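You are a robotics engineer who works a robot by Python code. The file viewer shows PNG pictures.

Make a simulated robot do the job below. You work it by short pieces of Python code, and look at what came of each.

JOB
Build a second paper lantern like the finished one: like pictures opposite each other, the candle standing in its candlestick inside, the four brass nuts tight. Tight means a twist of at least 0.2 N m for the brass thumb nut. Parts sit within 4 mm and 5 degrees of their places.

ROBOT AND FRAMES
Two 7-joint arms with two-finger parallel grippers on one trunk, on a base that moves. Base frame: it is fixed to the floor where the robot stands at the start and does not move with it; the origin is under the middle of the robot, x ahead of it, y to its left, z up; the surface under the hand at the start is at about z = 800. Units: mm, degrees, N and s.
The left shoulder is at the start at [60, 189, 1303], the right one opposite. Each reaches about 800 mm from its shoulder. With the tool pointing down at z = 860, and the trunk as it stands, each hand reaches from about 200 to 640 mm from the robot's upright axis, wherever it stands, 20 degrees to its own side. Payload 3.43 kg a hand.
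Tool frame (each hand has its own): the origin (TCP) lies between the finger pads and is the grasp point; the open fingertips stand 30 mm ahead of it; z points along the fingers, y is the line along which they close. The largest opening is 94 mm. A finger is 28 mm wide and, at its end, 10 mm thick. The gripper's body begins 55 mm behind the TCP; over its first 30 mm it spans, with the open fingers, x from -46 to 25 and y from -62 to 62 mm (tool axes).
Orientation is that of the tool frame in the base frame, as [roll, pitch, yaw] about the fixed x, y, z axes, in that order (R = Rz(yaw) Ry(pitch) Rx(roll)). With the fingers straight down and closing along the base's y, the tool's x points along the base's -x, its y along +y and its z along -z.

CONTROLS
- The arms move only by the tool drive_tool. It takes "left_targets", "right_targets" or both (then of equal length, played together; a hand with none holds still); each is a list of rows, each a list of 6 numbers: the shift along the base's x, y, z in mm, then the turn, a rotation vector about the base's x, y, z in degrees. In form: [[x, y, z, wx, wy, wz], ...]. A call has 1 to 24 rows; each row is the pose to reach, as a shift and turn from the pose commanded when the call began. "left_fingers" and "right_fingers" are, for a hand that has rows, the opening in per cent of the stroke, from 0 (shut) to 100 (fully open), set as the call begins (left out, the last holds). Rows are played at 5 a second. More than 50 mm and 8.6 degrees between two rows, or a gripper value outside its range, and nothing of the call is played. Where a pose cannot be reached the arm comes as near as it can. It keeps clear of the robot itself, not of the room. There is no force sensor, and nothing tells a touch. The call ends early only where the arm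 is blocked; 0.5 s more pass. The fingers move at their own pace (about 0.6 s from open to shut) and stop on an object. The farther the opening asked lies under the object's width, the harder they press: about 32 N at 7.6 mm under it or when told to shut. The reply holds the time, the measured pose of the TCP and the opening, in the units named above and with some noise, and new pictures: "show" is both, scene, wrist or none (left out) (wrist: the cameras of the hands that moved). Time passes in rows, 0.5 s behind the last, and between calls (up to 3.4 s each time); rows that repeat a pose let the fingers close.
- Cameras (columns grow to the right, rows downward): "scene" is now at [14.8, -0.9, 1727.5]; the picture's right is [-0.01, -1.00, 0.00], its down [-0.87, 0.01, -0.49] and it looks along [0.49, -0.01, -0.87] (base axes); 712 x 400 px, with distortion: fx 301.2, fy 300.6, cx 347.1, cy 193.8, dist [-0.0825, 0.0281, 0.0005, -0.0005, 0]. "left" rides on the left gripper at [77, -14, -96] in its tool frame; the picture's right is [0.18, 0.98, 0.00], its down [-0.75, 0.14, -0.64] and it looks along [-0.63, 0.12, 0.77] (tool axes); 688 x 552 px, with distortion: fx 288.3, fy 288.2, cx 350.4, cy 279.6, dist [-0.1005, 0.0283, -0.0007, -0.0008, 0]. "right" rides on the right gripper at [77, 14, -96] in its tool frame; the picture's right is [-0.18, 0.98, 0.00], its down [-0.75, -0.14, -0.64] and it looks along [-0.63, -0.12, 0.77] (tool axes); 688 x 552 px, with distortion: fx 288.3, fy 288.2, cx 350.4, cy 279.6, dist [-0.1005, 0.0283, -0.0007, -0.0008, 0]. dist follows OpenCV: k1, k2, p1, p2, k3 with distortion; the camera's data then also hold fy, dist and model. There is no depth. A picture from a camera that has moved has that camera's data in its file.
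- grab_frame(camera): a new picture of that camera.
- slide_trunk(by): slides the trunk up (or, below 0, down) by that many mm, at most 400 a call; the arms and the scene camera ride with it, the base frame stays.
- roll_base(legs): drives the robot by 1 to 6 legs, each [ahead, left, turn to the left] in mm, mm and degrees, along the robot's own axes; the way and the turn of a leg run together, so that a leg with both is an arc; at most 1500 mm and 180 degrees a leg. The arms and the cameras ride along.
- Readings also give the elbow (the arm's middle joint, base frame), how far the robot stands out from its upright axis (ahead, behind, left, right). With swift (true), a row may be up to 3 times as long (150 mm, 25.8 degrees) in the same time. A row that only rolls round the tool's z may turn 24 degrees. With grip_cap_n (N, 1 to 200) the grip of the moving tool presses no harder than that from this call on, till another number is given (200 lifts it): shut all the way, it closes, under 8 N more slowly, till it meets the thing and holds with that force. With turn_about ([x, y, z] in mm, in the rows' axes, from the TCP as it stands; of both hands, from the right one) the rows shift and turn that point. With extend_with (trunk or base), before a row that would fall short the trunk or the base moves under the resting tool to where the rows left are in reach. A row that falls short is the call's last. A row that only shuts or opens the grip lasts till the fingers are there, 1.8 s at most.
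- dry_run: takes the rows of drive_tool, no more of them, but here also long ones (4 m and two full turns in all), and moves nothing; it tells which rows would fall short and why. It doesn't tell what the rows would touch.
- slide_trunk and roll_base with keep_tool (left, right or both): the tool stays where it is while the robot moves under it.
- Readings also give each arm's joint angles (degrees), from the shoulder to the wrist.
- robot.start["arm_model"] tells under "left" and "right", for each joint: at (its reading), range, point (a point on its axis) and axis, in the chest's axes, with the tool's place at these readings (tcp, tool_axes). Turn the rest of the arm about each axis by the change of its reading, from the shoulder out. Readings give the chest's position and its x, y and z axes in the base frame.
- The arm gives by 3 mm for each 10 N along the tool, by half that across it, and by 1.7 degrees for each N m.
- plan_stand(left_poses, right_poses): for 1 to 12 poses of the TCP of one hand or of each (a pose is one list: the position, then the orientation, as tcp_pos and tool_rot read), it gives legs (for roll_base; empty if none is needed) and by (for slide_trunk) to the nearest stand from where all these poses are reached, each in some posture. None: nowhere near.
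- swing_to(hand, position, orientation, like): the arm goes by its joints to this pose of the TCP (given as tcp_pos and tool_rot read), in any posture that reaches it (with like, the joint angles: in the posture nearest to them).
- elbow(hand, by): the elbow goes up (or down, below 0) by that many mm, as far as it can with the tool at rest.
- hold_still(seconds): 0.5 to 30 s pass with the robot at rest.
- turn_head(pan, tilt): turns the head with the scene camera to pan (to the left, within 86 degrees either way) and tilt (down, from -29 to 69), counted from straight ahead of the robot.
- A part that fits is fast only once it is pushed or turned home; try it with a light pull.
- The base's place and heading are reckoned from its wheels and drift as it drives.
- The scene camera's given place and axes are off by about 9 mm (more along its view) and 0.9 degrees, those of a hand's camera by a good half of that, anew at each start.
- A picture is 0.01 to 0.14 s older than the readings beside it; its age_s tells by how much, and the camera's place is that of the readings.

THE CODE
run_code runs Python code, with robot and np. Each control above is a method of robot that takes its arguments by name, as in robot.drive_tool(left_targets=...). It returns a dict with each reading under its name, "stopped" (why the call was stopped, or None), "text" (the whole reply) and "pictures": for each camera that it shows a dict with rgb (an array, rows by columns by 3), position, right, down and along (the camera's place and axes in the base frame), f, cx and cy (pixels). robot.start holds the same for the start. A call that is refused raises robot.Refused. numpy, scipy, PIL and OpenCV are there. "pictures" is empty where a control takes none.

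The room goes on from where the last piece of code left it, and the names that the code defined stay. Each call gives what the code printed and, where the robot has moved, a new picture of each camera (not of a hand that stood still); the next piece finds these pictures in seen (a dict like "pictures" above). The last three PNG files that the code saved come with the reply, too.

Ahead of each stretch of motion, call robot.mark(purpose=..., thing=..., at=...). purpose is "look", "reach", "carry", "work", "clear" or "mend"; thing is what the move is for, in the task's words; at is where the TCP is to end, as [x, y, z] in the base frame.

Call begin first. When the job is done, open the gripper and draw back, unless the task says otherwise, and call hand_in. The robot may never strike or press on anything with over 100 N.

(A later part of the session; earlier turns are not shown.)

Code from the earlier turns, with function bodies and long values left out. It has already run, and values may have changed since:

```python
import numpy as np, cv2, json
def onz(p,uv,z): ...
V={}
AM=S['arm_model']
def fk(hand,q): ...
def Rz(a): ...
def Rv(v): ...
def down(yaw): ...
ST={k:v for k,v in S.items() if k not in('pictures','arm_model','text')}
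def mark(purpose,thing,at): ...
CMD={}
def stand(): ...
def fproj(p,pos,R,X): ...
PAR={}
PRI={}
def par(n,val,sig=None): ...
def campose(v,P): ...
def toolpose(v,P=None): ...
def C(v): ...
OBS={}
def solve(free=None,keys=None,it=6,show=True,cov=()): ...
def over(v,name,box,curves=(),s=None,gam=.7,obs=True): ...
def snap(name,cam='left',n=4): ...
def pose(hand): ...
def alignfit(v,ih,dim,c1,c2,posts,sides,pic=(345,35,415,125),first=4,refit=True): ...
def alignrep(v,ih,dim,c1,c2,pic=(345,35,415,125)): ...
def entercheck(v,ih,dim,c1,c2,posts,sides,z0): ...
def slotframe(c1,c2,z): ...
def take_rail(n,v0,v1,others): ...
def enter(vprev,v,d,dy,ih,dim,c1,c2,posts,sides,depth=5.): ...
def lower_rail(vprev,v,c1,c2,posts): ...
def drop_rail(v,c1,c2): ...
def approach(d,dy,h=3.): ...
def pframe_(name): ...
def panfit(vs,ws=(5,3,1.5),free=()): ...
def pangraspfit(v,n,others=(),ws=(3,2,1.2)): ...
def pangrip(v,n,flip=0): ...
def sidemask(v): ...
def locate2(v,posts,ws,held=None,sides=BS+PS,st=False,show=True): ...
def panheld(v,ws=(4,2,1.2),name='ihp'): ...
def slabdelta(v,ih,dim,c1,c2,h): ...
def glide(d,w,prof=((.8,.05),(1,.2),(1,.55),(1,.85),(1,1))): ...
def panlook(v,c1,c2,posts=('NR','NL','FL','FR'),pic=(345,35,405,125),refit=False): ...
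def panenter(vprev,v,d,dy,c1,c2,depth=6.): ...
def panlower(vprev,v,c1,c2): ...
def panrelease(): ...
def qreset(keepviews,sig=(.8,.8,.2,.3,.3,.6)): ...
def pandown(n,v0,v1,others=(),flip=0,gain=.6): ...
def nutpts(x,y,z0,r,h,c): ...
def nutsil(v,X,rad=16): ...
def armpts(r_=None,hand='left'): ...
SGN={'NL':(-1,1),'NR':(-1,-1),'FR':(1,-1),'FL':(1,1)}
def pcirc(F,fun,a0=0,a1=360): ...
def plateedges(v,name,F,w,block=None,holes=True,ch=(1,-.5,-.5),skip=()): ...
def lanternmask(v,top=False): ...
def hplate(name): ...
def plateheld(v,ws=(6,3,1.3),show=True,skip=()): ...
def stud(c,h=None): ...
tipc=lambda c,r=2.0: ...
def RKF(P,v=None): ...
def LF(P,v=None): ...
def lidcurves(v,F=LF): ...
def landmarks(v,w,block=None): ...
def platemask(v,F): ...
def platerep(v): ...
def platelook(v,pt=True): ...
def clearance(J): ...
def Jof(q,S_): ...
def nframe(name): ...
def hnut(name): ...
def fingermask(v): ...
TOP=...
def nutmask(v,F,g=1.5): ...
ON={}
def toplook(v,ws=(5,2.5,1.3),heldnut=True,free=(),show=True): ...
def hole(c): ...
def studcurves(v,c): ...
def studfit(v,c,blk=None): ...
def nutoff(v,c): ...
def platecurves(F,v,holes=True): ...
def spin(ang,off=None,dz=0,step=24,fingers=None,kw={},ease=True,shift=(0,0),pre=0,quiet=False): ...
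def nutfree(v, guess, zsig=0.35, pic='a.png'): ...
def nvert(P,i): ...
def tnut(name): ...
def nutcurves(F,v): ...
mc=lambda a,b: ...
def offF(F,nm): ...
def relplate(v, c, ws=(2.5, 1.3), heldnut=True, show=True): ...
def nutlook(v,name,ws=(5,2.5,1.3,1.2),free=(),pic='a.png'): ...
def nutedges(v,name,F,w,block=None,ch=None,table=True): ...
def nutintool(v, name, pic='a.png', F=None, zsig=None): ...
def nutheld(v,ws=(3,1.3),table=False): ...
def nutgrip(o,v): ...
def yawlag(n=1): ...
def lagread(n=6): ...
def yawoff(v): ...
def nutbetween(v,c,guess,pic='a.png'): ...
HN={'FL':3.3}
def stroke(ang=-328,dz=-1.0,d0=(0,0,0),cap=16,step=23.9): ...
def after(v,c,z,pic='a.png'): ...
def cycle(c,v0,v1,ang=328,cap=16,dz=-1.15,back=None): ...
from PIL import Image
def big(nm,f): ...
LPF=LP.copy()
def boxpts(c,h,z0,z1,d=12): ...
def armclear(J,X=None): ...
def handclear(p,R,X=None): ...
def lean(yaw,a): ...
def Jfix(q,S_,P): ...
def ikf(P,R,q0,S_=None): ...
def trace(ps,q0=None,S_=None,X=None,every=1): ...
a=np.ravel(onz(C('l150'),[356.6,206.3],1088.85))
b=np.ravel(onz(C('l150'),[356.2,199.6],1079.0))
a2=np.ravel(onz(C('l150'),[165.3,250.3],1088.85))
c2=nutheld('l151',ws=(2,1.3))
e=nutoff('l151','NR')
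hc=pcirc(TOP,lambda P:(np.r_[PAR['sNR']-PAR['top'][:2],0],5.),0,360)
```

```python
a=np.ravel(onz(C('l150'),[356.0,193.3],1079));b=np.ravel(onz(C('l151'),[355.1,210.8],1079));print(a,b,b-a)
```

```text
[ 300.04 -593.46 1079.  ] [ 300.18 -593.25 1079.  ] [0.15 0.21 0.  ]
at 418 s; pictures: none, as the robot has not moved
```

```python
PAR['sNR'][:]=[300.9,-589.1];PRI['sNR'][:]=PAR['sNR']
glide(np.array([-.8,-1.0,-10.8]),np.zeros(3),prof=((1,.05),(1,.25),(1,.5),(1,.75),(1,1)))
snap('l152',n=8);cs=toplook('l152');c2=nutheld('l152',ws=(2,1.3));e=nutoff('l152','NR');print(pose('left')[0]-CMD['left'][0])
over('l152','b.png',(310,185,400,280),c2,s=8)
```

```text
l152 24 mad 0.13 [ 0.4  -0.7   0.23 -0.01 -0.   -0.04] []
ihn [-0.48  0.04 34.75  7.73 -0.   -0.  ]
nut off stud [-0.69 -0.5 ] above plate 4.04 tilt [-0.23  0.19]
[0.99 0.74 1.67]
b.png origin 310 185 scale 8
at 420 s; pictures: scene, left, b.png
```

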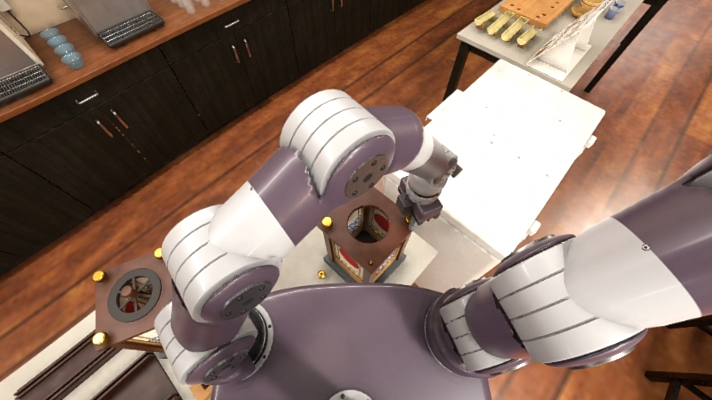

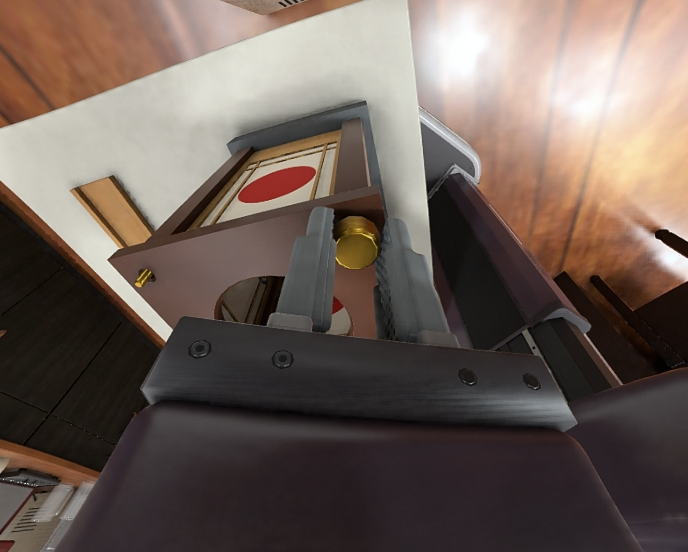

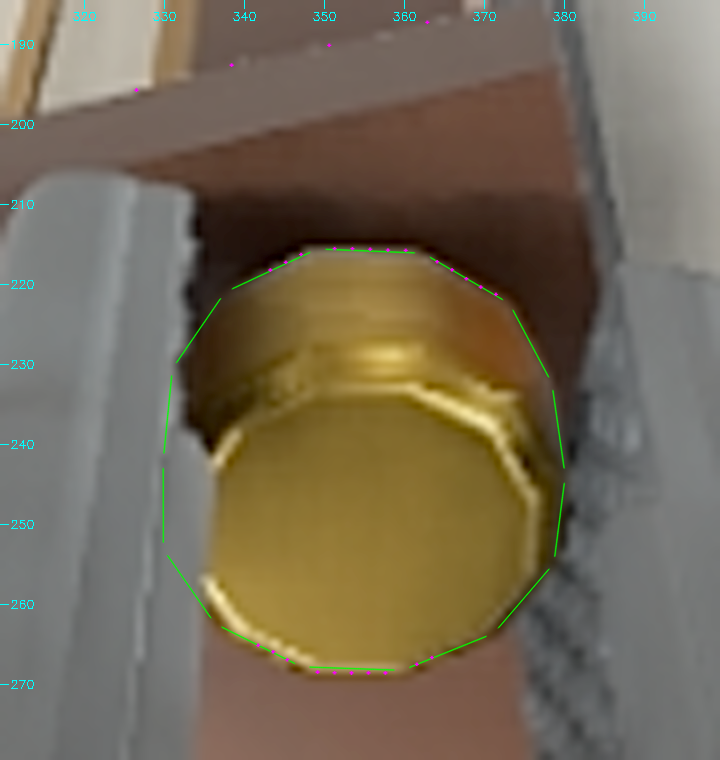

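```python
mark('work','brass thumb nut',np.r_[PAR['sNR'],1079+34.5])
spin(-328,dz=-0.6)
e=after('l153','NR',34.5);HN['NR']=float(e[2])
```

```text
t 422.9 stopped None q7 -164.6 w 25.3 off cmd [0.05 0.95 1.24] [ 0.2  -0.   -0.07]
ihn [-0.36 -0.07 34.49  7.31 -0.   -0.  ]
nut off stud [-1.19 -0.31] above plate 3.53 tilt [-0.16 -0.13]
lag [-0.02  0.1 ] tool [ 299.6  -589.86 1116.99] [ 1.42 -0.68  0.33]
a.png origin 315 195 scale 8
at 423 s; pictures: scene, left, a.png
```

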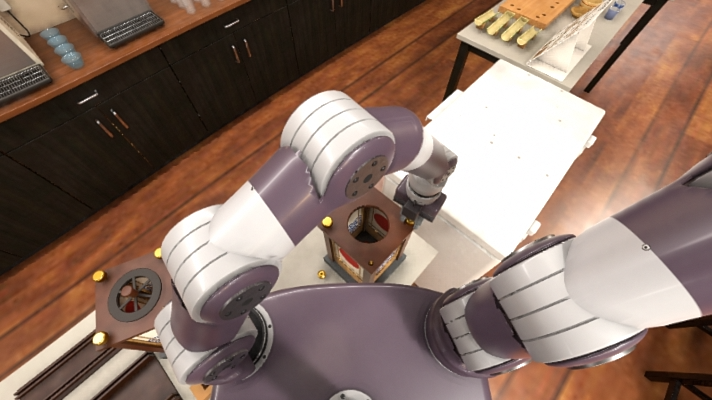

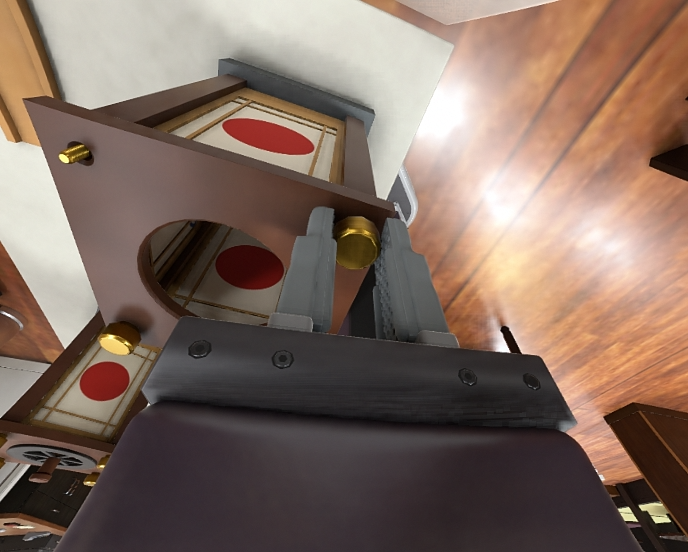

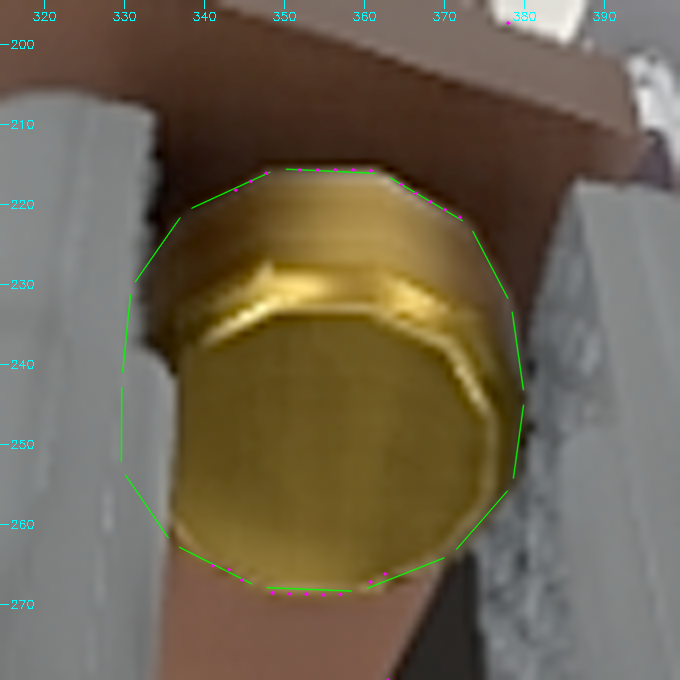

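```python
def cycle(c,v0,v1,ang=328,cap=16,dz=-1.15,back=None,up=0,pic='a.png'):
    spin(back or ang,fingers=44,pre=1,quiet=True,dz=up)
    o,Rg=nutbetween(v0,c,[0,0,34.5],pic=None);y0=PAR['fn'][3]
    p,R=toolpose(v0);zg=p[2]-PAR['top'][2]-HN[c];o=o+(zg-o[2])*np.array([-.6,.11,1]);print('in tool',o,'nut yaw',round(y0%30,1),'-> if no slip',round((y0-ang)%30,1))
    d0=Rg@[.6*o[0],.6*(o[1]-.2),0] if np.hypot(o[0],o[1]-.2)>1.2 else np.zeros(3)
    if abs(zg-34.5)>1.2: d0=d0+[0,0,34.5-zg];zg=34.5
    stroke(-ang,dz,d0,cap);e=after(v1,c,zg,pic);o,R=hnut('ihn')(PAR,v1);print('nut yaw now',round(np.degrees(np.arctan2(R[1,0],R[0,0]))%30,1));return e
e=cycle('NR','l154','l155',up=1.0);HN['NR']=float(e[2])
```

```text
l154 nut [ 299.31 -590.04 1082.74   77.1 ] in tool [-0.99 -0.   34.77] flat off 11.0
in tool [-1.13  0.02 35.01] nut yaw 17.1 -> if no slip 19.1
t 431.8 stopped None q7 -164.0 w 25.5 off cmd [0.3  2.59 1.04] [ 0.08 -0.07  0.11]
ihn [-0.92  0.02 35.    8.17 -0.   -0.  ]
nut off stud [-1.6   0.63] above plate 2.45 tilt [-0.23  0.  ]
lag [0.14 0.26] tool [ 299.31 -589.38 1116.41] [ 0.32 -2.37  0.56]
a.png origin 315 195 scale 8
nut yaw now 16.4
at 432 s; pictures: scene, a.png
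```

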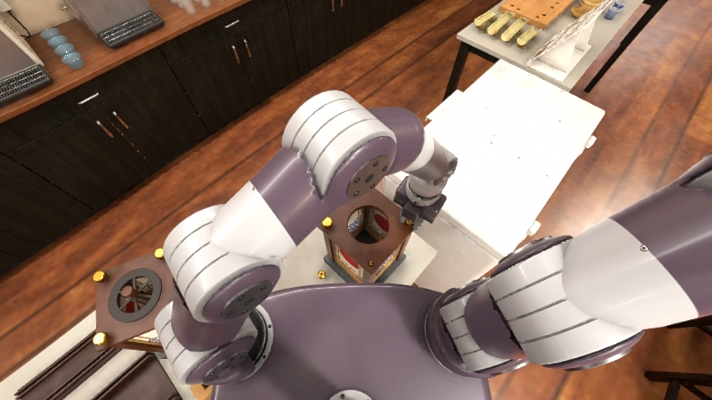

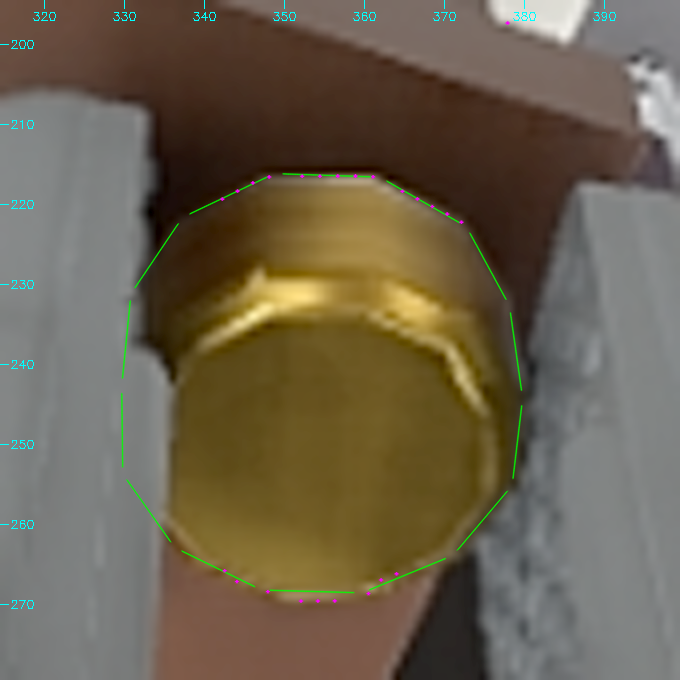

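```python
e=cycle('NR','l156','l157',pic=None);HN['NR']=float(e[2])
e=cycle('NR','l158','l159');HN['NR']=float(e[2])
```

```text
l156 nut [ 299.85 -589.88 1081.79   60.44] in tool [-0.24 -0.87 34.37] flat off -5.9
in tool [-0.47 -0.83 34.74] nut yaw 0.4 -> if no slip 2.4
t 439.9 stopped None q7 -164.3 w 24.9 off cmd [0.33 1.98 1.27] [-0.05 -0.05 -0.08]
ihn [-0.44  0.12 34.73 -4.83  0.   -0.  ]
nut off stud [-1.38  0.21] above plate 1.39 tilt [-0.16  0.16]
lag [-0.03  0.06] tool [ 299.6  -589.21 1115.09] [ 0.24 -2.08  0.11]
nut yaw now 3.3
l158 nut [ 300.06 -589.5  1080.49   55.29] in tool [-0.38 -1.24 33.68] flat off -10.9
in tool [-0.46 -1.23 33.81] nut yaw 25.3 -> if no slip 27.3
t 448.5 stopped None q7 -164.5 w 24.9 off cmd [-0.01  1.18  1.3 ] [0.04 0.17 0.22]
ihn [ 0.18  0.14 33.79 -1.22 -0.   -0.  ]
nut off stud [-0.63 -0.96] above plate 1.6 tilt [ 0.08 -0.03]
lag [0.27 0.28] tool [ 300.43 -589.89 1114.36] [ 1.15 -0.99  0.09]
a.png origin 315 195 scale 8
nut yaw now 7.1
at 449 s; pictures: scene, a.png
```

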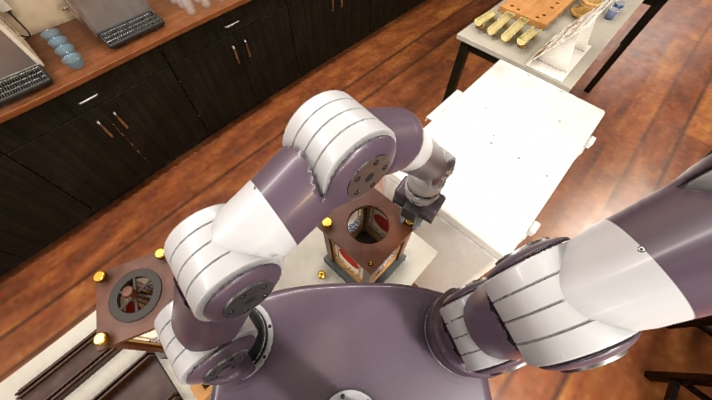

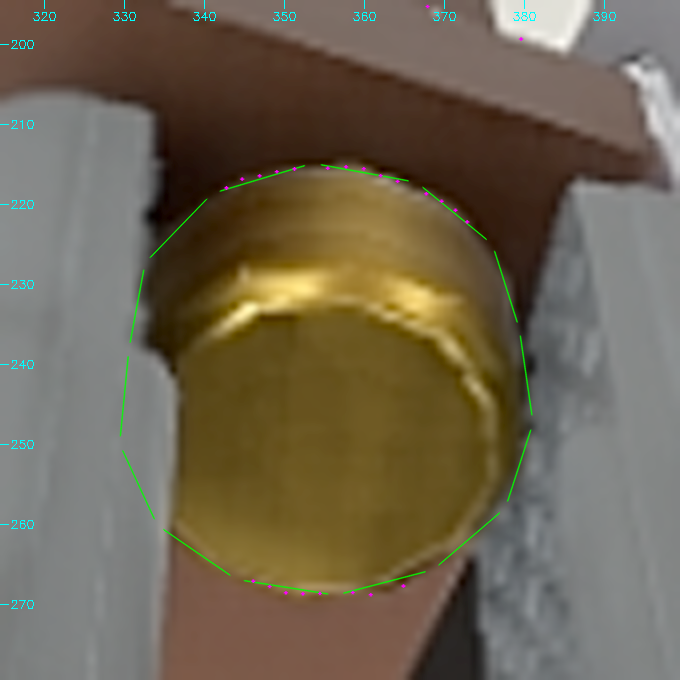

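```python
spin(165,fingers=44,pre=1,dz=1.0)
o,Rg=nutbetween('l160','NR',[0,0,34.5],pic='b.png');print('yaw',PAR['fn'][3]%30)
def nuttri(vs,c,name='tn'):
    for k in[q for q in OBS if q[1].startswith(name)]: del OBS[k]
    par(name,[*PAR['s'+c],1079.5],[3,3,3])
    for v in vs: par(name+v,[PAR['fn'][3]],[20])
    F=lambda P,v:(P[name][:3],Rz(P[name+v][0]))
    return F
F=nuttri(['l158','l160'],'NR');PAR['tnl158'][0]=55.3;PRI['tnl158'][0]=55.3
for w in(3,2,1.3):
    for v in('l158','l160'): nutedges(v,'tn',F,w,table=False)
    solve(free=lambda q:q[:2]=='tn',keys=lambda k:k[1][:3]=='tn:',show=False,it=3)
print(PAR['tn'],PAR['tnl158'],PAR['tnl160'],PAR['v_l158'],PAR['v_l160'])
```

```text
t 451.0 stopped None q7 1.3 w 40.9 off cmd [-0.28  0.68  0.05] [ 0.11 -0.35  0.1 ]
l160 nut [ 300.14 -588.28 1080.48  -95.98] in tool [ 2.31  0.17 33.56] flat off 0.9
b.png origin 315 195 scale 8
yaw 24.020968812509196
[ 300.25 -588.89 1079.47] [50.9] [-96.87] [-0.01 -1.07 -0.45 -0.01  0.02 -0.04] [ 0.66 -0.77 -0.27  0.01  0.04 -0.04]
at 451 s; pictures: scene, left, b.png
```

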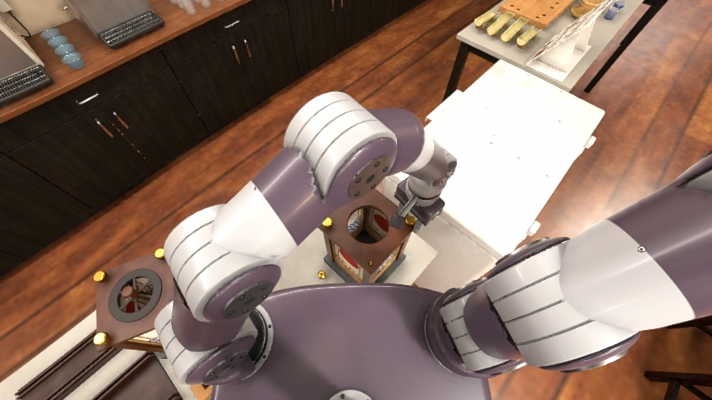

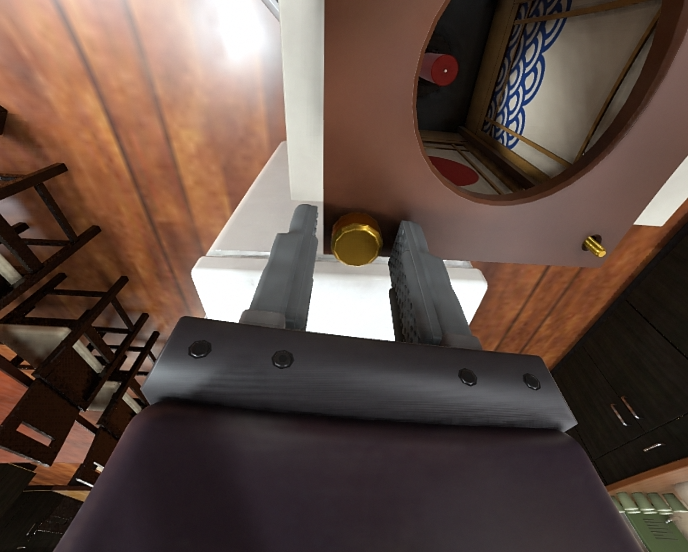

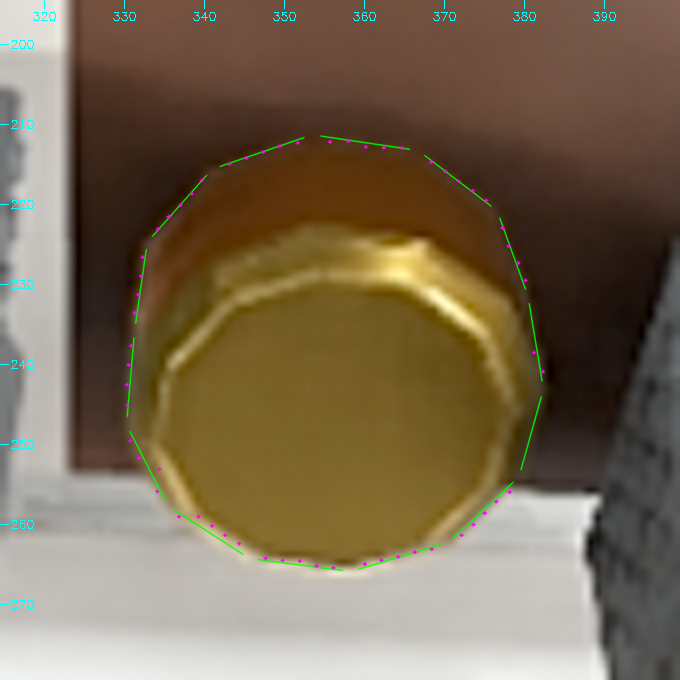

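```python
from scipy import ndimage as ndi
def topyaw(v,c3,pic=None,held=False):
    # unwarp to the plane of the nut's top face; score 12-gons by edge strength
    s=8;g=np.arange(-15*s,15*s+1)/s;X,Y=np.meshgrid(g,g);Pw=np.c_[X.ravel()+c3[0],Y.ravel()+c3[1],np.full(X.size,c3[2]+18.05)]
    pos,Rc=campose(v,PAR);uv=fproj(V[v],pos,Rc,Pw).astype(np.float32);im=V[v]['rgb'].astype(np.float32)
    U=cv2.remap(im,uv[:,0].reshape(X.shape),uv[:,1].reshape(X.shape),cv2.INTER_CUBIC);L=np.log(U[...,:2].mean(2).clip(5,None))
    gx=ndi.gaussian_filter(L,1.5,order=(0,1));gy=ndi.gaussian_filter(L,1.5,order=(1,0))
    res=[]
    t=np.linspace(-.42,.42,9)
    for yw in np.arange(0,30,1.):
        a=np.radians(yw+30*np.arange(12));N=np.c_[np.cos(a),np.sin(a)];T=np.c_[-N[:,1],N[:,0]];best=(0,)
        for ap in(9.7,9.95,10.2):
            B=ap*(N[:,None]+2*np.tan(np.radians(15))*t[None,:,None]*T[:,None])
            d=np.arange(-1.5,1.51,.125);DX,DY=np.meshgrid(d,d);px=(B[...,0][None]+DX.ravel()[:,None,None]+15)*s;py=(B[...,1][None]+DY.ravel()[:,None,None]+15)*s
            G=ndi.map_coordinates(gx,[py,px],order=1)*N[None,:,None,0]+ndi.map_coordinates(gy,[py,px],order=1)*N[None,:,None,1]
            Gt=ndi.map_coordinates(gx,[py,px],order=1)*T[None,:,None,0]+ndi.map_coordinates(gy,[py,px],order=1)*T[None,:,None,1]
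            sc=(np.abs(G.mean(2))-np.abs(Gt).mean(2)).clip(0,None).__pow__(.5).sum(1);i=sc.argmax()
            if sc[i]>best[0]: best=(sc[i],yw,ap,DX.ravel()[i],DY.ravel()[i])
        res.append(best)
    res=np.array(res);z=(res[:,0]*np.exp(1j*np.radians(res[:,1]*12))).sum();yw=np.degrees(np.angle(z))/12%30
    b=res[res[:,0].argmax()];print(v,'top yaw',round(yw,1),'best',np.round(b[1:],2),'contrast',round(abs(z)/res[:,0].sum(),3))
    return yw,np.clip(U,0,255).astype(np.uint8)[::-1]
ims=[]
for v in('l154','l156','l158','l160'):
    par('fn',[300.2,-589,1079.5+dict(l154=3,l156=2,l158=1,l160=0)[v],0],[1,1,1,1]);yw,U=topyaw(v,PAR['fn'][:3]);ims.append(U)
ims2=[]
for v,h in(('l153',3),('l155',2),('l157',1),('l159',0)):
    yw,U=topyaw(v,[300,-589.3,1079.5+h]);ims2.append(U)
Image.fromarray(np.r_[np.concatenate(ims,1),np.concatenate(ims2,1)]).save('a.png')
```

```text
l154 top yaw 17.5 best [18.   10.2  -1.38 -0.62] contrast 0.05
l156 top yaw 20.1 best [21.   10.2   0.38 -0.75] contrast 0.054
l158 top yaw 21.9 best [22.   10.2   0.12  0.12] contrast 0.052
l160 top yaw 25.6 best [25.   10.2   0.25 -0.25] contrast 0.079
l153 top yaw 19.1 best [18.    9.95 -0.38 -0.12] contrast 0.043
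l155 top yaw 21.3 best [23.    9.95 -0.88  0.88] contrast 0.051
l157 top yaw 20.7 best [20.    9.95 -0.38  0.5 ] contrast 0.039
l159 top yaw 24.4 best [25.    9.95  0.25 -0.12] contrast 0.036
at 451 s; pictures: a.png
```

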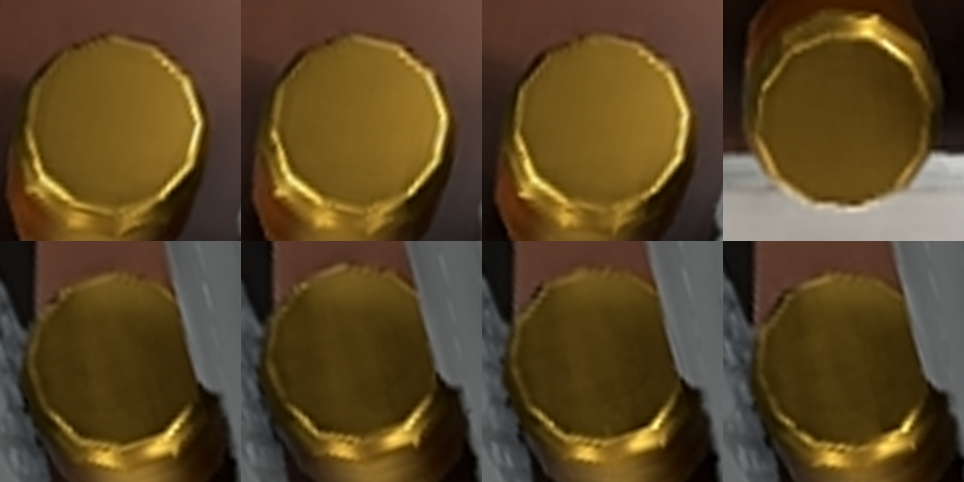

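```python
for v in('l138','l139','l141','l142','l143','l144','l145','l146'): topyaw(v,[441.3,-449.3,1079])
HN['NR']=0.3;p,R=toolpose('l160');o=R.T@(np.r_[300.25,-588.9,1079.3]-p);print(o)
stroke(-165,-.3,Rg@[.6*o[0],.6*(o[1]-.2),0],cap=200)
e=after('l161','NR',float(o[2]));topyaw('l161',[300.2,-589,1079.1]);
```

```text
l138 top yaw 26.8 best [26.   10.2  -1.5   0.25] contrast 0.06
l139 top yaw 12.2 best [11.   10.2   0.62  1.25] contrast 0.073
l141 top yaw 9.6 best [10.   10.2  -1.    0.25] contrast 0.039
l142 top yaw 9.6 best [ 9.   10.2   0.5  -1.12] contrast 0.075
l143 top yaw 8.5 best [ 9.   10.2  -0.38  0.12] contrast 0.043
l144 top yaw 0.5 best [ 1.   10.2  -0.12 -1.38] contrast 0.035
l145 top yaw 29.4 best [ 0.   10.2  -0.5   0.25] contrast 0.047
l146 top yaw 2.1 best [ 5.   10.2  -0.12 -1.  ] contrast 0.039
[ 1.7   0.34 34.73]
t 453.8 stopped None q7 -164.6 w 25.1 off cmd [ 0.88  1.78 -0.52] [0.32 0.22 0.36]
ihn [ 0.2   0.04 34.73 -6.83 -0.   -0.  ]
nut off stud [-0.09  1.02] above plate 0.18 tilt [ 0.11 -0.26]
lag [0.38 0.36] tool [ 300.89 -588.03 1113.87] [ 0.23 -1.04  1.59]
a.png origin 315 195 scale 8
l161 top yaw 26.2 best [25.   10.2   0.    0.75] contrast 0.045
at 454 s; pictures: scene, left, a.png
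```

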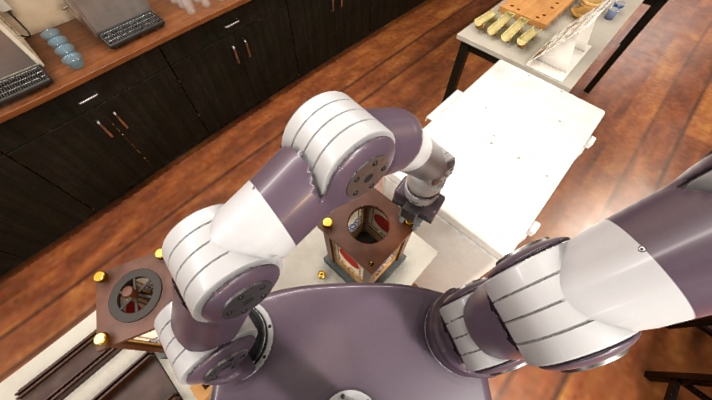

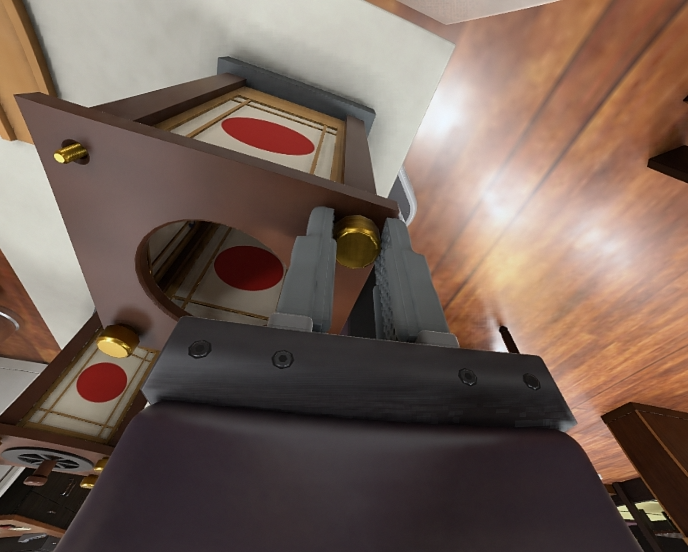

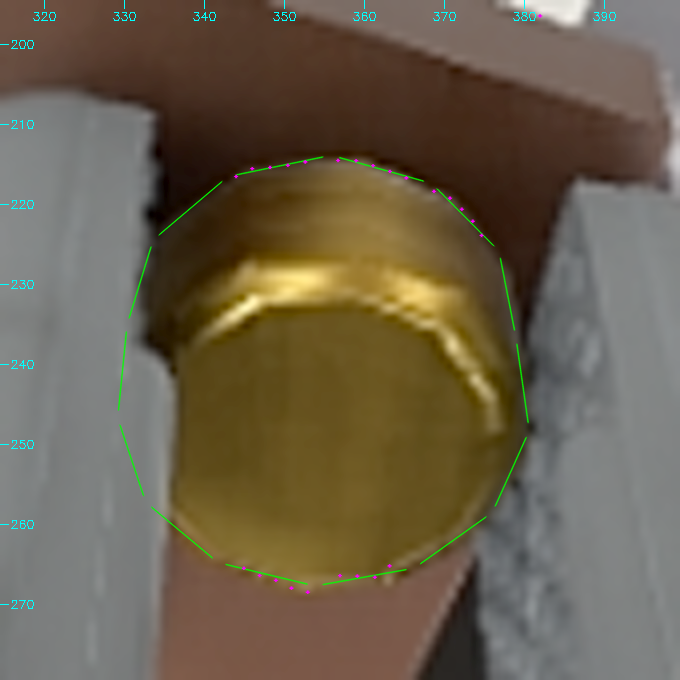

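```python
import time
ON['NR']='nNR';par('nNR',[300.25,-588.9,1079.0,26],[1,1,.3,3])
print(AM['left']['range'])
def rect(u0,u1,v0,v1,z,d=12):
    return np.array([(a,b,zz) for a in np.linspace(u0,u1,int((u1-u0)/d)+2) for b in np.linspace(v0,v1,int((v1-v0)/d)+2) for zz in (z,)])
LM=np.r_[boxpts((370.3,-519.1),92,800,835),boxpts((370.5,-519),81,835,1067,16),boxpts((370.7,-518.6),88,1067,1079,10)]
for c in SGN: LM=np.r_[LM,boxpts(PAR['s'+c],11,1079,1098,10)]
t_=np.radians(np.arange(0,360,12));LID=np.r_[np.c_[302.8+59*np.cos(t_),-301.1+59*np.sin(t_),811+0*t_],np.c_[302.8+12*np.cos(t_),-301.1+12*np.sin(t_),841+0*t_]]
RACK=rect(408,458,-245,65,838);TRAY=rect(665,765,-625,-425,825,16)
OBST=np.r_[LM,LPF[::3],LID,RACK,TRAY];print(len(OBST),len(LPF))
def T(yaw,t): return down(yaw)@Rv([0,-t,0])
R=T(0,30);print('camera side height',(R@[80,0,0])[2],'points',R[:,2])
def swing(N,yaw,S_,ts=((0,9,18,27,35),(0,-9,-18,-27,-36,-45,-55))):
    sh=Rz(S_[2])@[60,189,0]+[S_[0],S_[1],0];az=np.degrees(np.arctan2(N[1]-sh[1],N[0]-sh[0]));w=(yaw-az+180)%360-180
    if abs(w)>160: return None
    e,qv=ikf(np.r_[N,842],T(yaw,0),np.array([az-S_[2],50,25,85,0,25,w]),S_)
    if e>1: return None
    out=[]
    for tt in ts:
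        q=qv
        for t in tt[1:]:
            R=T(yaw,t);p=np.r_[N,812]-R@[0,0,28];e,q2=ikf(p,R,q,S_)
            if e>1: return None
            out.append((t,np.abs(q2-q).max(),*q2,armclear(Jof(q2,S_),OBST).min(),min(handclear(p,R,OBST).values())));q=q2
    return np.array(out)
t0=time.time();res=[]
for S0,Ns in(((180,-256.5,-45.1),[(600,-330),(660,-300)]),((-66,-291,-45),[(434,-390),(520,-350)])):
  for N in Ns:
    for cz in(1230,1310):
      for yaw in range(-180,180,20):
        o=swing(N,yaw,S0+(cz,))
        if o is not None: print(S0[0],N,cz,yaw,'dq',o[:,1].max().round(),'q6',o[:,7].min().round(),o[:,7].max().round(),'q5',o[:,6].min().round(),o[:,6].max().round(),'q7',np.abs(o[:,8]).max().round(),'clear',o[:,9].min(),o[:,10].min())
print(time.time()-t0)
```

```text
[[-129.0, 129.0], [-18.0, 155.0], [-26.0, 95.0], [2.0, 147.0], [-164.0, 164.0], [-115.0, 55.0], [-172.0, 172.0]]
3552 2699
camera side height -39.99999999999999 points [ 0.5   0.   -0.87]
180 (600, -330) 1230 -180 dq 24.0 q6 -67.0 51.0 q5 17.0 57.0 q7 171.0 clear -25.0 30.0
180 (600, -330) 1230 -160 dq 96.0 q6 -56.0 -7.0 q5 -148.0 80.0 q7 156.0 clear -32.0 0.0
180 (600, -330) 1230 -140 dq 66.0 q6 -52.0 -9.0 q5 -128.0 104.0 q7 168.0 clear -39.0 0.0
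180 (600, -330) 1230 80 dq 76.0 q6 -53.0 -8.0 q5 -94.0 137.0 q7 163.0 clear -32.0 0.0
180 (600, -330) 1230 100 dq 110.0 q6 -60.0 -6.0 q5 -71.0 154.0 q7 154.0 clear -28.0 0.0
180 (600, -330) 1310 -180 dq 26.0 q6 -66.0 53.0 q5 17.0 59.0 q7 172.0 clear -16.0 30.0
180 (600, -330) 1310 -160 dq 77.0 q6 -56.0 -7.0 q5 -148.0 82.0 q7 159.0 clear -33.0 0.0
180 (600, -330) 1310 -140 dq 56.0 q6 -53.0 -10.0 q5 -128.0 106.0 q7 172.0 clear -39.0 0.0
180 (600, -330) 1310 80 dq 63.0 q6 -53.0 -9.0 q5 -97.0 137.0 q7 166.0 clear -31.0 0.0
180 (600, -330) 1310 100 dq 88.0 q6 -59.0 -6.0 q5 -73.0 154.0 q7 156.0 clear -24.0 0.0
180 (660, -300) 1230 -160 dq 34.0 q6 -62.0 55.0 q5 20.0 66.0 q7 166.0 clear 17.0 28.0
180 (660, -300) 1230 -140 dq 45.0 q6 13.0 55.0 q5 -82.0 33.0 q7 162.0 clear 20.0 33.0
180 (660, -300) 1230 80 dq 56.0 q6 14.0 55.0 q5 -41.0 71.0 q7 160.0 clear -34.0 0.0
180 (660, -300) 1230 100 dq 44.0 q6 13.0 55.0 q5 -29.0 88.0 q7 163.0 clear -36.0 0.0
180 (660, -300) 1230 120 dq 27.0 q6 -66.0 55.0 q5 -56.0 -16.0 q7 169.0 clear -33.0 0.0
180 (660, -300) 1310 -160 dq 25.0 q6 -61.0 55.0 q5 22.0 67.0 q7 166.0 clear 16.0 28.0
180 (660, -300) 1310 -140 dq 40.0 q6 -54.0 49.0 q5 32.0 93.0 q7 171.0 clear 22.0 33.0
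180 (660, -300) 1310 100 dq 39.0 q6 -56.0 52.0 q5 -83.0 -28.0 q7 165.0 clear -36.0 0.0
-66 (434, -390) 1230 80 dq 84.0 q6 15.0 55.0 q5 -35.0 80.0 q7 156.0 clear -37.0 0.0
393.0872621536255
at 454 s; pictures: none, as the robot has not moved
```

```python
for q in([0,0,0,0,0,0,0],[0,0,0,90,0,0,0],[0,0,0,90,0,30,0],[0,0,0,90,30,30,0]):
    p,R,J=fk('left',np.array(q,float));print(q,np.round(p,1),'\n',np.round(R,3),'\n',np.round(J,1))
print(np.round(AM['left']['axis'],3),AM['left']['at'])
```

```text
[0, 0, 0, 0, 0, 0, 0] [ 57.3 188.7 793.5] 
 [[ 1.  0. -0.]
 [-0.  1. -0.]
 [ 0.  0.  1.]] 
 [[ 58.5 188.8 -99.5]
 [ 58.3 188.8   0.5]
 [ 58.2 188.8 159.3]
 [ 92.6 188.8 318.1]
 [ 57.9 188.8 404.6]
 [ 57.6 188.8 588.5]
 [ 57.5 188.8 658.5]]
[0, 0, 0, 90, 0, 0, 0] [568.1 188.8 353.3] 
 [[ 0. -0.  1.]
 [-0.  1.  0.]
 [-1. -0.  0.]] 
 [[ 58.5 188.8 -99.5]
 [ 58.3 188.8   0.5]
 [ 58.2 188.8 159.3]
 [ 92.6 188.8 318.1]
 [179.1 188.8 352.8]
 [363.1 188.8 353.1]
 [433.1 188.8 353.2]]
[0, 0, 0, 90, 0, 30, 0] [540.8 188.8 250.8] 
 [[-0.5  -0.    0.87]
 [-0.    1.    0.  ]
 [-0.87 -0.   -0.5 ]] 
 [[ 58.5 188.8 -99.5]
 [ 58.3 188.8   0.5]
 [ 58.2 188.8 159.3]
 [ 92.6 188.8 318.1]
 [179.1 188.8 352.8]
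 [363.1 188.8 353.1]
 [423.8 188.8 318.1]]
[0, 0, 0, 90, 30, 30, 0] [540.8 137.5 264.5] 
 [[-0.5   0.    0.87]
 [-0.43  0.87 -0.25]
 [-0.75 -0.5  -0.43]] 
 [[ 58.5 188.8 -99.5]
 [ 58.3 188.8   0.5]
 [ 58.2 188.8 159.3]
 [ 92.6 188.8 318.1]
 [179.1 188.8 352.8]
 [363.1 188.8 353.1]
 [423.8 171.3 322.8]]
[[-0.    0.    1.  ]
 [ 0.06  1.    0.  ]
 [ 0.06  1.    0.  ]
 [ 0.06  1.    0.  ]
 [-0.52  0.03  0.85]
 [ 0.06  1.    0.  ]
 [-0.   -0.    1.  ]] [-3.44, 21.67, 20.87, 106.25, -0.01, 31.2, 3.44]
at 454 s; pictures: none, as the robot has not moved
```

```python
LO,HI=np.array(AM['left']['range']).T
PSI=np.arange(60,230,1.)
def allq(p,R,S_):
    u,v,h,z=S_;Pc=Rz(-h)@(np.array(p,float)-[u,v,z]);Rr=Rz(-h)@R;W=Pc-205*Rr[:,2]-[58.3,188.8,.5]
    q1=np.degrees(np.arctan2(W[1],W[0]));r=np.hypot(W[0],W[1]);a=np.radians(PSI-7.37);er=r-272.7*np.sin(a);ez=W[2]-272.7*np.cos(a)
    c=(er**2+ez**2-158.8**2-162.5**2)/(2*158.8*162.5);out=[]
    M=Rz(-q1)@Rr;ps=np.radians(PSI);cs,sn=np.cos(ps),np.sin(ps)
    A=np.stack([cs[:,None]*M[0]-sn[:,None]*M[2],np.tile(M[1],(len(ps),1)),sn[:,None]*M[0]+cs[:,None]*M[2]],1)
    for sg in(1,-1):
        ok=np.abs(c)<=1;b=sg*np.arccos(np.clip(c,-1,1));q2=np.degrees(np.arctan2(er,ez)-np.arctan2(162.5*np.sin(b),158.8+162.5*np.cos(b)));q3=np.degrees(b)-12.2;q4=PSI-q2-q3
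        for s6 in(1,-1):
            q6=s6*np.degrees(np.arccos(np.clip(A[:,2,2],-1,1)));q5=-np.degrees(np.arctan2(s6*A[:,1,2],s6*A[:,0,2]));q7=-np.degrees(np.arctan2(s6*A[:,2,1],-s6*A[:,2,0]))
            Q=np.c_[q1+0*q2,q2,q3,q4,q5,q6,q7][ok];out.append(Q)
    Q=np.concatenate(out);m=np.minimum(Q-LO,HI-Q).min(1) if len(Q) else np.zeros(0);return Q[m>0],m[m>0]
Q,m=allq(*pose('left'),(stand()[0],stand()[1],stand()[2],ST['chest position'][2]));qn=np.array(ST['left_joint angles']);print(qn,np.round(Q[np.abs(Q-qn).sum(1).argmin()],1))
def dp(poses,S_,mm=3):
    prev=None
    Qs=[];back=[]
    for p,R in poses:
        Q,m=allq(p,R,S_);Q=Q[m>mm]
        if not len(Q): return None
        if prev is None: cost=np.zeros(len(Q));back.append(None)
        else:
            D=((Q[:,None]-prev[None])**2).sum(2)+cost[None];back.append(D.argmin(1));cost=D.min(1)
        prev=Q;Qs.append(Q)
    i=cost.argmin();out=[]
    for Q,b in zip(Qs[::-1],back[::-1]):
        out.append(Q[i]);i=b[i] if b is not None else 0
    return np.array(out[::-1])
def swingposes(N,yaw,t0,t1,n=12): return [(np.r_[N,812]-T(yaw,t)@[0,0,28],T(yaw,t)) for t in np.linspace(t0,t1,n)]
t0=time.time();res=[]
for r_ in(240,270,300,330,360,400):
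  for cz in(1100,1170,1240,1310):
    for w in(0,20,40,60,90,110,130,145,160,168):
      S_=(-58.3,-188.8,0,cz)
      for ta,tb in((28,-60),(35,-52)):
        q=dp(swingposes((r_,0),w,ta,tb),S_)
        if q is not None: res.append((np.abs(np.diff(q,axis=0)).max(),r_,cz,w,ta,q))
res.sort(key=lambda a:a[0]);print(time.time()-t0,len(res))
for a in res[:25]: print(round(a[0]),a[1:5],np.round(a[5][0]),np.round(a[5][-1]))
```

```text
[ -52.3   31.3   24.7   85.3    0.6   38.8 -164.6] [ -52.1   31.1   25.    85.9    0.3   38.3 -164.7]
6.182843923568726 225
8 (240, 1100, 90, 35) [-29.  31.  34. 115. 119. -35.  -0.] [ 37.  44.  30. 107.  53.  51.  -1.]
8 (240, 1170, 90, 35) [-29.  31.  59.  90. 119. -35.  -0.] [37. 48. 48. 85. 53. 51. -1.]
8 (270, 1100, 90, 35) [-26.  48.   6. 126. 116. -35.  -0.] [ 34.  58.   6. 117.  56.  52.   0.]
8 (270, 1170, 90, 35) [-26.  41.  42.  96. 116. -35.  -0.] [34. 56. 33. 91. 56. 52.  0.]
8 (240, 1240, 90, 35) [-29.  40.  70.  69. 119. -35.  -0.] [37. 60. 52. 69. 53. 51. -1.]
8 (270, 1240, 90, 35) [-26.  48.  58.  74. 118. -35.  -2.] [34. 68. 37. 75. 56. 52.  0.]
9 (270, 1100, 110, 35) [-22.  52.   1. 120. 138. -40.  -8.] [ 40.  54.  13. 125.  79.  49. -14.]
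9 (270, 1170, 110, 35) [-22.  44.  40.  89. 138. -40.  -8.] [ 40.  50.  44.  95.  77.  49. -11.]
10 (270, 1310, 90, 35) [-26.  62.  60.  56. 119. -36.  -3.] [34. 87. 26. 67. 56. 52.  0.]
10 (300, 1170, 110, 35) [-20.  54.  24.  93. 138. -41. -10.] [ 36.  59.  28. 101.  80.  50. -10.]
10 (300, 1240, 110, 35) [-20.  60.  37.  74. 138. -41. -10.] [36. 65. 41. 79. 79. 51. -7.]
10 (270, 1240, 90, 28) [ -22.   54.   40.   93.  -79.   26. -167.] [  37.   63.   66.   37. -132.  -68. -169.]
10 (270, 1240, 110, 35) [-22.  50.  57.  64. 140. -41. -10.] [40. 59. 55. 74. 76. 50. -9.]
10 (270, 1310, 110, 35) [-22.  66.  55.  50. 140. -41. -10.] [40. 74. 56. 55. 73. 51. -5.]
10 (240, 1100, 110, 35) [-24.  35.  30. 110. 139. -39.  -7.] [ 44.  42.  32. 118.  75.  48. -15.]
10 (240, 1170, 110, 35) [-24.  35.  55.  84. 139. -39.  -7.] [ 44.  41.  59.  89.  73.  49. -11.]
10 (240, 1240, 110, 35) [-24.  43.  68.  62. 140. -40.  -8.] [44. 52. 68. 67. 71. 49. -8.]
10 (240, 1240, 90, 28) [ -25.   43.   59.   84.  -77.   26. -167.] [  40.   58.   80.   27. -135.  -69. -169.]
10 (240, 1310, 90, 35) [-29.  56.  72.  50. 120. -35.  -2.] [37. 79. 43. 59. 53. 51. -1.]
10 (270, 1100, 110, 28) [-18.  39.  19. 114. -42.  34. 169.] [  43.   60.   11.  121. -106.  -56.  167.]
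10 (240, 1100, 110, 28) [-20.  24.  41. 107. -40.  34. 169.] [  48.   49.   31.  113. -110.  -55.  166.]
10 (240, 1170, 110, 28) [-20.  24.  66.  82. -40.  34. 169.] [  48.   52.   51.   89. -112.  -55.  168.]
10 (240, 1240, 110, 28) [-20.  34.  78.  60. -40.  34. 169.] [  48.   67.   50.   74. -112.  -55.  168.]
10 (240, 1310, 110, 28) [-20.  52.  79.  42. -40.  34. 169.] [  48.   88.   35.   68. -112.  -55.  168.]
10 (240, 1310, 110, 35) [-24.  59.  71.  41. 141. -42. -10.] [44. 69. 68. 47. 69. 50. -5.]
at 454 s; pictures: none, as the robot has not moved
```

```python
def greedy(poses,S_,q0,mm=2):
    out=[];q=np.array(q0,float)
    for p,R in poses:
        Q,m=allq(p,R,S_);Q=Q[m>mm]
        if not len(Q): return None
        q=Q[((Q-q)**2).sum(1).argmin()];out.append(q)
    return np.array(out)
from scipy.spatial import cKDTree
def Jfast(q,S_):
    a=np.radians([q[1],q[1]+q[2]+12.2,q[1]+q[2]+q[3]-21.85,q[1]+q[2]+q[3]]);L=[158.8,162.5,93.2,183.9];r=np.r_[0,np.cumsum(L*np.sin(a))];z=np.r_[0,np.cumsum(L*np.cos(a))]
    X=np.c_[58.3+r*np.cos(np.radians(q[0])),188.8+r*np.sin(np.radians(q[0])),z+.5];return X@Rz(S_[2]).T+[S_[0],S_[1],S_[3]]
KD=cKDTree(OBST)
def fclear(q,S_,p):
    J=np.r_[Jfast(q,S_),[p]];t=np.linspace(0,1,10)[:,None];d=1e9
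    for i,r in((0,60),(1,55),(2,52),(3,35)): d=min(d,KD.query(J[i]+t*(J[i+1]-J[i]))[0].min()-r)
    return d
t0=time.time();res=[];S0=(179.9,-256.5,-45.1)
for N in[(a,b) for a in(600,630,660,690,720) for b in(-350,-320,-290,-260)]:
  az=np.degrees(np.arctan2(N[1]+161,N[0]-356))
  for cz in(1240,1310):
    for w in(-165,-155,-145,-135,-120,120,135,145,155,165):
      S_=S0+(cz,);yaw=az+w
      ps=swingposes(N,yaw,22,-60,11);hc=min(min(handclear(p,R,OBST).values()) for p,R in(ps[0],ps[-1]))
      if hc<20: continue
      Q,m=allq(*ps[0],S_);Q=Q[(m>3)&(Q[:,5]>0)]
      if not len(Q): continue
      q=greedy(ps,S_,Q[np.abs(Q[:,5]-50).argmin()])
      if q is None: continue
      q2=greedy(ps[::-1],S_,q[-1])
      dq=max(np.abs(np.diff(q,axis=0)).max(),np.abs(np.diff(q2,axis=0)).max())
      cl=min(fclear(a,S_,p) for a,(p,R) in zip(q,ps))
      res.append((dq,N,cz,w,round(yaw),hc,round(cl),q))
res.sort(key=lambda a:a[0]);print(time.time()-t0,len(res))
for a in [a for a in res if a[6]>15][:30]: print(round(a[0]),a[1:7],np.round(a[7][0]),np.round(a[7][-1]),'min|q6|',np.abs(a[7][:,5]).min().round())
```

```text
6.4612603187561035 95
47 ((660, -260), 1310, -145, -163, 29, 31) [  35.   63.   72.   15.   13.   50. -163.] [  -9.   80.   58.   59.   63.  -67. -162.] min|q6| 14.0
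49 ((660, -260), 1310, -155, -173, 26, 56) [  33.   65.   67.   19.    9.   50. -168.] [  -4.   79.   64.   58.   48.  -73. -162.] min|q6| 15.0
50 ((660, -260), 1240, -155, -173, 26, 50) [  33.   46.   72.   34.    9.   50. -168.] [  -4.   63.   64.   78.   47.  -76. -158.] min|q6| 16.0
56 ((660, -320), 1240, -155, -183, 32, 21) [  23.   53.   59.   40.    9.   50. -168.] [ -10.   69.   52.   85.   44.  -78. -159.] min|q6| 9.0
57 ((690, -260), 1310, -155, -172, 41, 71) [  34.   72.   50.   29.    9.   50. -168.] [   2.   85.   47.   70.   44.  -75. -162.] min|q6| 9.0
58 ((690, -260), 1240, -155, -172, 41, 71) [  34.   55.   55.   42.    9.   50. -168.] [   2.   72.   45.   90.   44.  -79. -159.] min|q6| 10.0
60 ((660, -320), 1310, -155, -183, 32, 26) [  23.   70.   54.   27.    9.   50. -168.] [ -10.   84.   50.   68.   45.  -75. -162.] min|q6| 8.0
66 ((690, -290), 1310, -155, -176, 42, 59) [  29.   75.   43.   33.    9.   50. -168.] [  -1.   89.   37.   77.   43.  -76. -162.] min|q6| 12.0
165 ((720, -290), 1310, -135, -155, 36, 57) [  34.   78.   38.   33.   17.   50. -156.] [  -4.   97.   14.   79.   70.  -63. -169.] min|q6| 17.0
167 ((720, -260), 1310, -135, -150, 54, 65) [  38.   75.   44.   29.   17.   50. -156.] [  -1.   93.   24.   73.   70.  -63. -169.] min|q6| 17.0
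168 ((690, -290), 1240, -120, -141, 27, 44) [  35.   47.   75.   25.   22.   50. -148.] [ -10.   90.    2.   97.   88.  -60. -170.] min|q6| 22.0
169 ((690, -320), 1310, -135, -160, 38, 16) [  28.   73.   50.   26.   17.   50. -157.] [ -12.   90.   30.   70.   71.  -63. -169.] min|q6| 17.0
169 ((690, -260), 1240, -120, -137, 30, 29) [  40.   45.   80.   23.   22.   50. -148.] [  -6.   83.   17.   90.   89.  -60. -170.] min|q6| 20.0
169 ((720, -320), 1310, -145, -169, 32, 49) [  28.   89.   14.   47.   13.   50. -162.] [  -4.   89.   34.   69.   56.  -66. -169.] min|q6| 11.0
170 ((720, -290), 1240, -135, -155, 36, 57) [  34.   61.   44.   44.   17.   50. -156.] [  -4.   74.   34.   82.   70.  -63. -169.] min|q6| 17.0
171 ((720, -260), 1240, -135, -150, 54, 65) [  38.   58.   50.   41.   17.   50. -156.] [  -1.   71.   40.   78.   70.  -63. -169.] min|q6| 18.0
171 ((720, -350), 1240, -145, -172, 21, 40) [  24.   82.    3.   66.   13.   50. -162.] [  -7.   72.   40.   80.   55.  -66. -170.] min|q6| 11.0
172 ((690, -290), 1310, -135, -156, 52, 28) [  33.   70.   57.   22.   17.   50. -157.] [  -9.   86.   39.   65.   73.  -63. -169.] min|q6| 16.0
172 ((720, -290), 1310, -145, -165, 53, 62) [  32.   83.   27.   40.   13.   50. -162.] [  -1.   85.   41.   64.   57.  -66. -169.] min|q6| 13.0
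172 ((690, -320), 1240, -135, -160, 38, 16) [  28.   55.   55.   38.   17.   50. -157.] [ -12.   69.   46.   76.   71.  -63. -169.] min|q6| 17.0
173 ((720, -320), 1240, -145, -169, 32, 49) [  28.   71.   23.   55.   13.   50. -162.] [  -4.   68.   48.   75.   56.  -66. -169.] min|q6| 12.0
174 ((720, -260), 1310, -145, -160, 61, 76) [  37.   79.   35.   36.   13.   50. -162.] [   2.   83.   47.   61.   58.  -65. -169.] min|q6| 13.0
174 ((690, -260), 1310, -135, -152, 45, 42) [  38.   68.   62.   19.   17.   50. -157.] [  -5.   83.   48.   59.   74.  -62. -170.] min|q6| 15.0
174 ((690, -290), 1240, -135, -156, 52, 28) [  33.   52.   62.   35.   17.   50. -157.] [  -9.   66.   52.   72.   73.  -63. -169.] min|q6| 17.0
175 ((720, -320), 1310, -155, -179, 49, 69) [  26.   95.    1.   54.   10.   51. -167.] [   1.   85.   44.   65.   41.  -70. -169.] min|q6| 7.0
175 ((690, -260), 1240, -135, -152, 45, 43) [  38.   49.   68.   32.   17.   50. -157.] [  -5.   65.   54.   72.   73.  -63. -168.] min|q6| 15.0
175 ((720, -290), 1240, -145, -165, 53, 62) [  32.   66.   34.   50.   13.   50. -162.] [  -1.   65.   55.   72.   57.  -66. -169.] min|q6| 13.0
175 ((690, -320), 1310, -145, -170, 39, 26) [  27.   76.   42.   32.   13.   50. -162.] [  -9.   82.   51.   58.   59.  -65. -169.] min|q6| 13.0
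176 ((720, -260), 1240, -145, -160, 61, 76) [  37.   62.   41.   47.   13.   50. -162.] [   2.   62.   60.   69.   58.  -65. -169.] min|q6| 14.0
177 ((690, -350), 1310, 155, 125, 21, 16) [ 11.  85.  21.  45. -10.  50. 167.] [ 40.  81.  54.  58. -44. -69. 170.] min|q6| 10.0
at 454 s; pictures: none, as the robot has not moved
```

```python
print({k:ST[k] for k in ST if 'stand' in k or 'out' in k});print(pose('right')[0],ST['right_joint angles'])
NS=np.array([-46,-281.])
def foot(ax,h,x0=-330,x1=240,y=230,z=0):
    P=np.array([[x0,-y,z],[x1,-y,z],[x1,y,z],[x0,y,z],[x0,-y,z]],float)@Rz(h).T+[ax[0],ax[1],0]
    return lambda Pp,t,v=None:np.array([np.interp(t*4,range(5),P[:,i]) for i in range(3)]).T
rh=pose('right')[0]+[-226,-25,0]
def line(a,b): return lambda Pp,t,v=None:np.array(a)+t[:,None]*(np.array(b)-np.array(a))
cs=[foot(NS,-45),foot((180,-256),-45),line(rh,[rh[0],rh[1],0])]
over('l161','a.png',(0,0,688,552),cs,s=2,obs=False)
snap('r150','right',n=2);over('r150','b.png',(0,0,688,552),cs,s=2,obs=False)
```

```text
{'stands out': [420.0, 264.0, 279.0, 554.0], "left joints allow a turn about the tool's z of": [0.0, -330.0], "right joints allow a turn about the tool's z of": [330.0, -10.0]}
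[ -33.36 -675.21 1204.8 ] [71.5, -2.2, 24.1, 121.5, 0.4, 36.7, -156.6]
a.png origin 0 0 scale 2
b.png origin 0 0 scale 2
at 454 s; pictures: a.png, b.png
```

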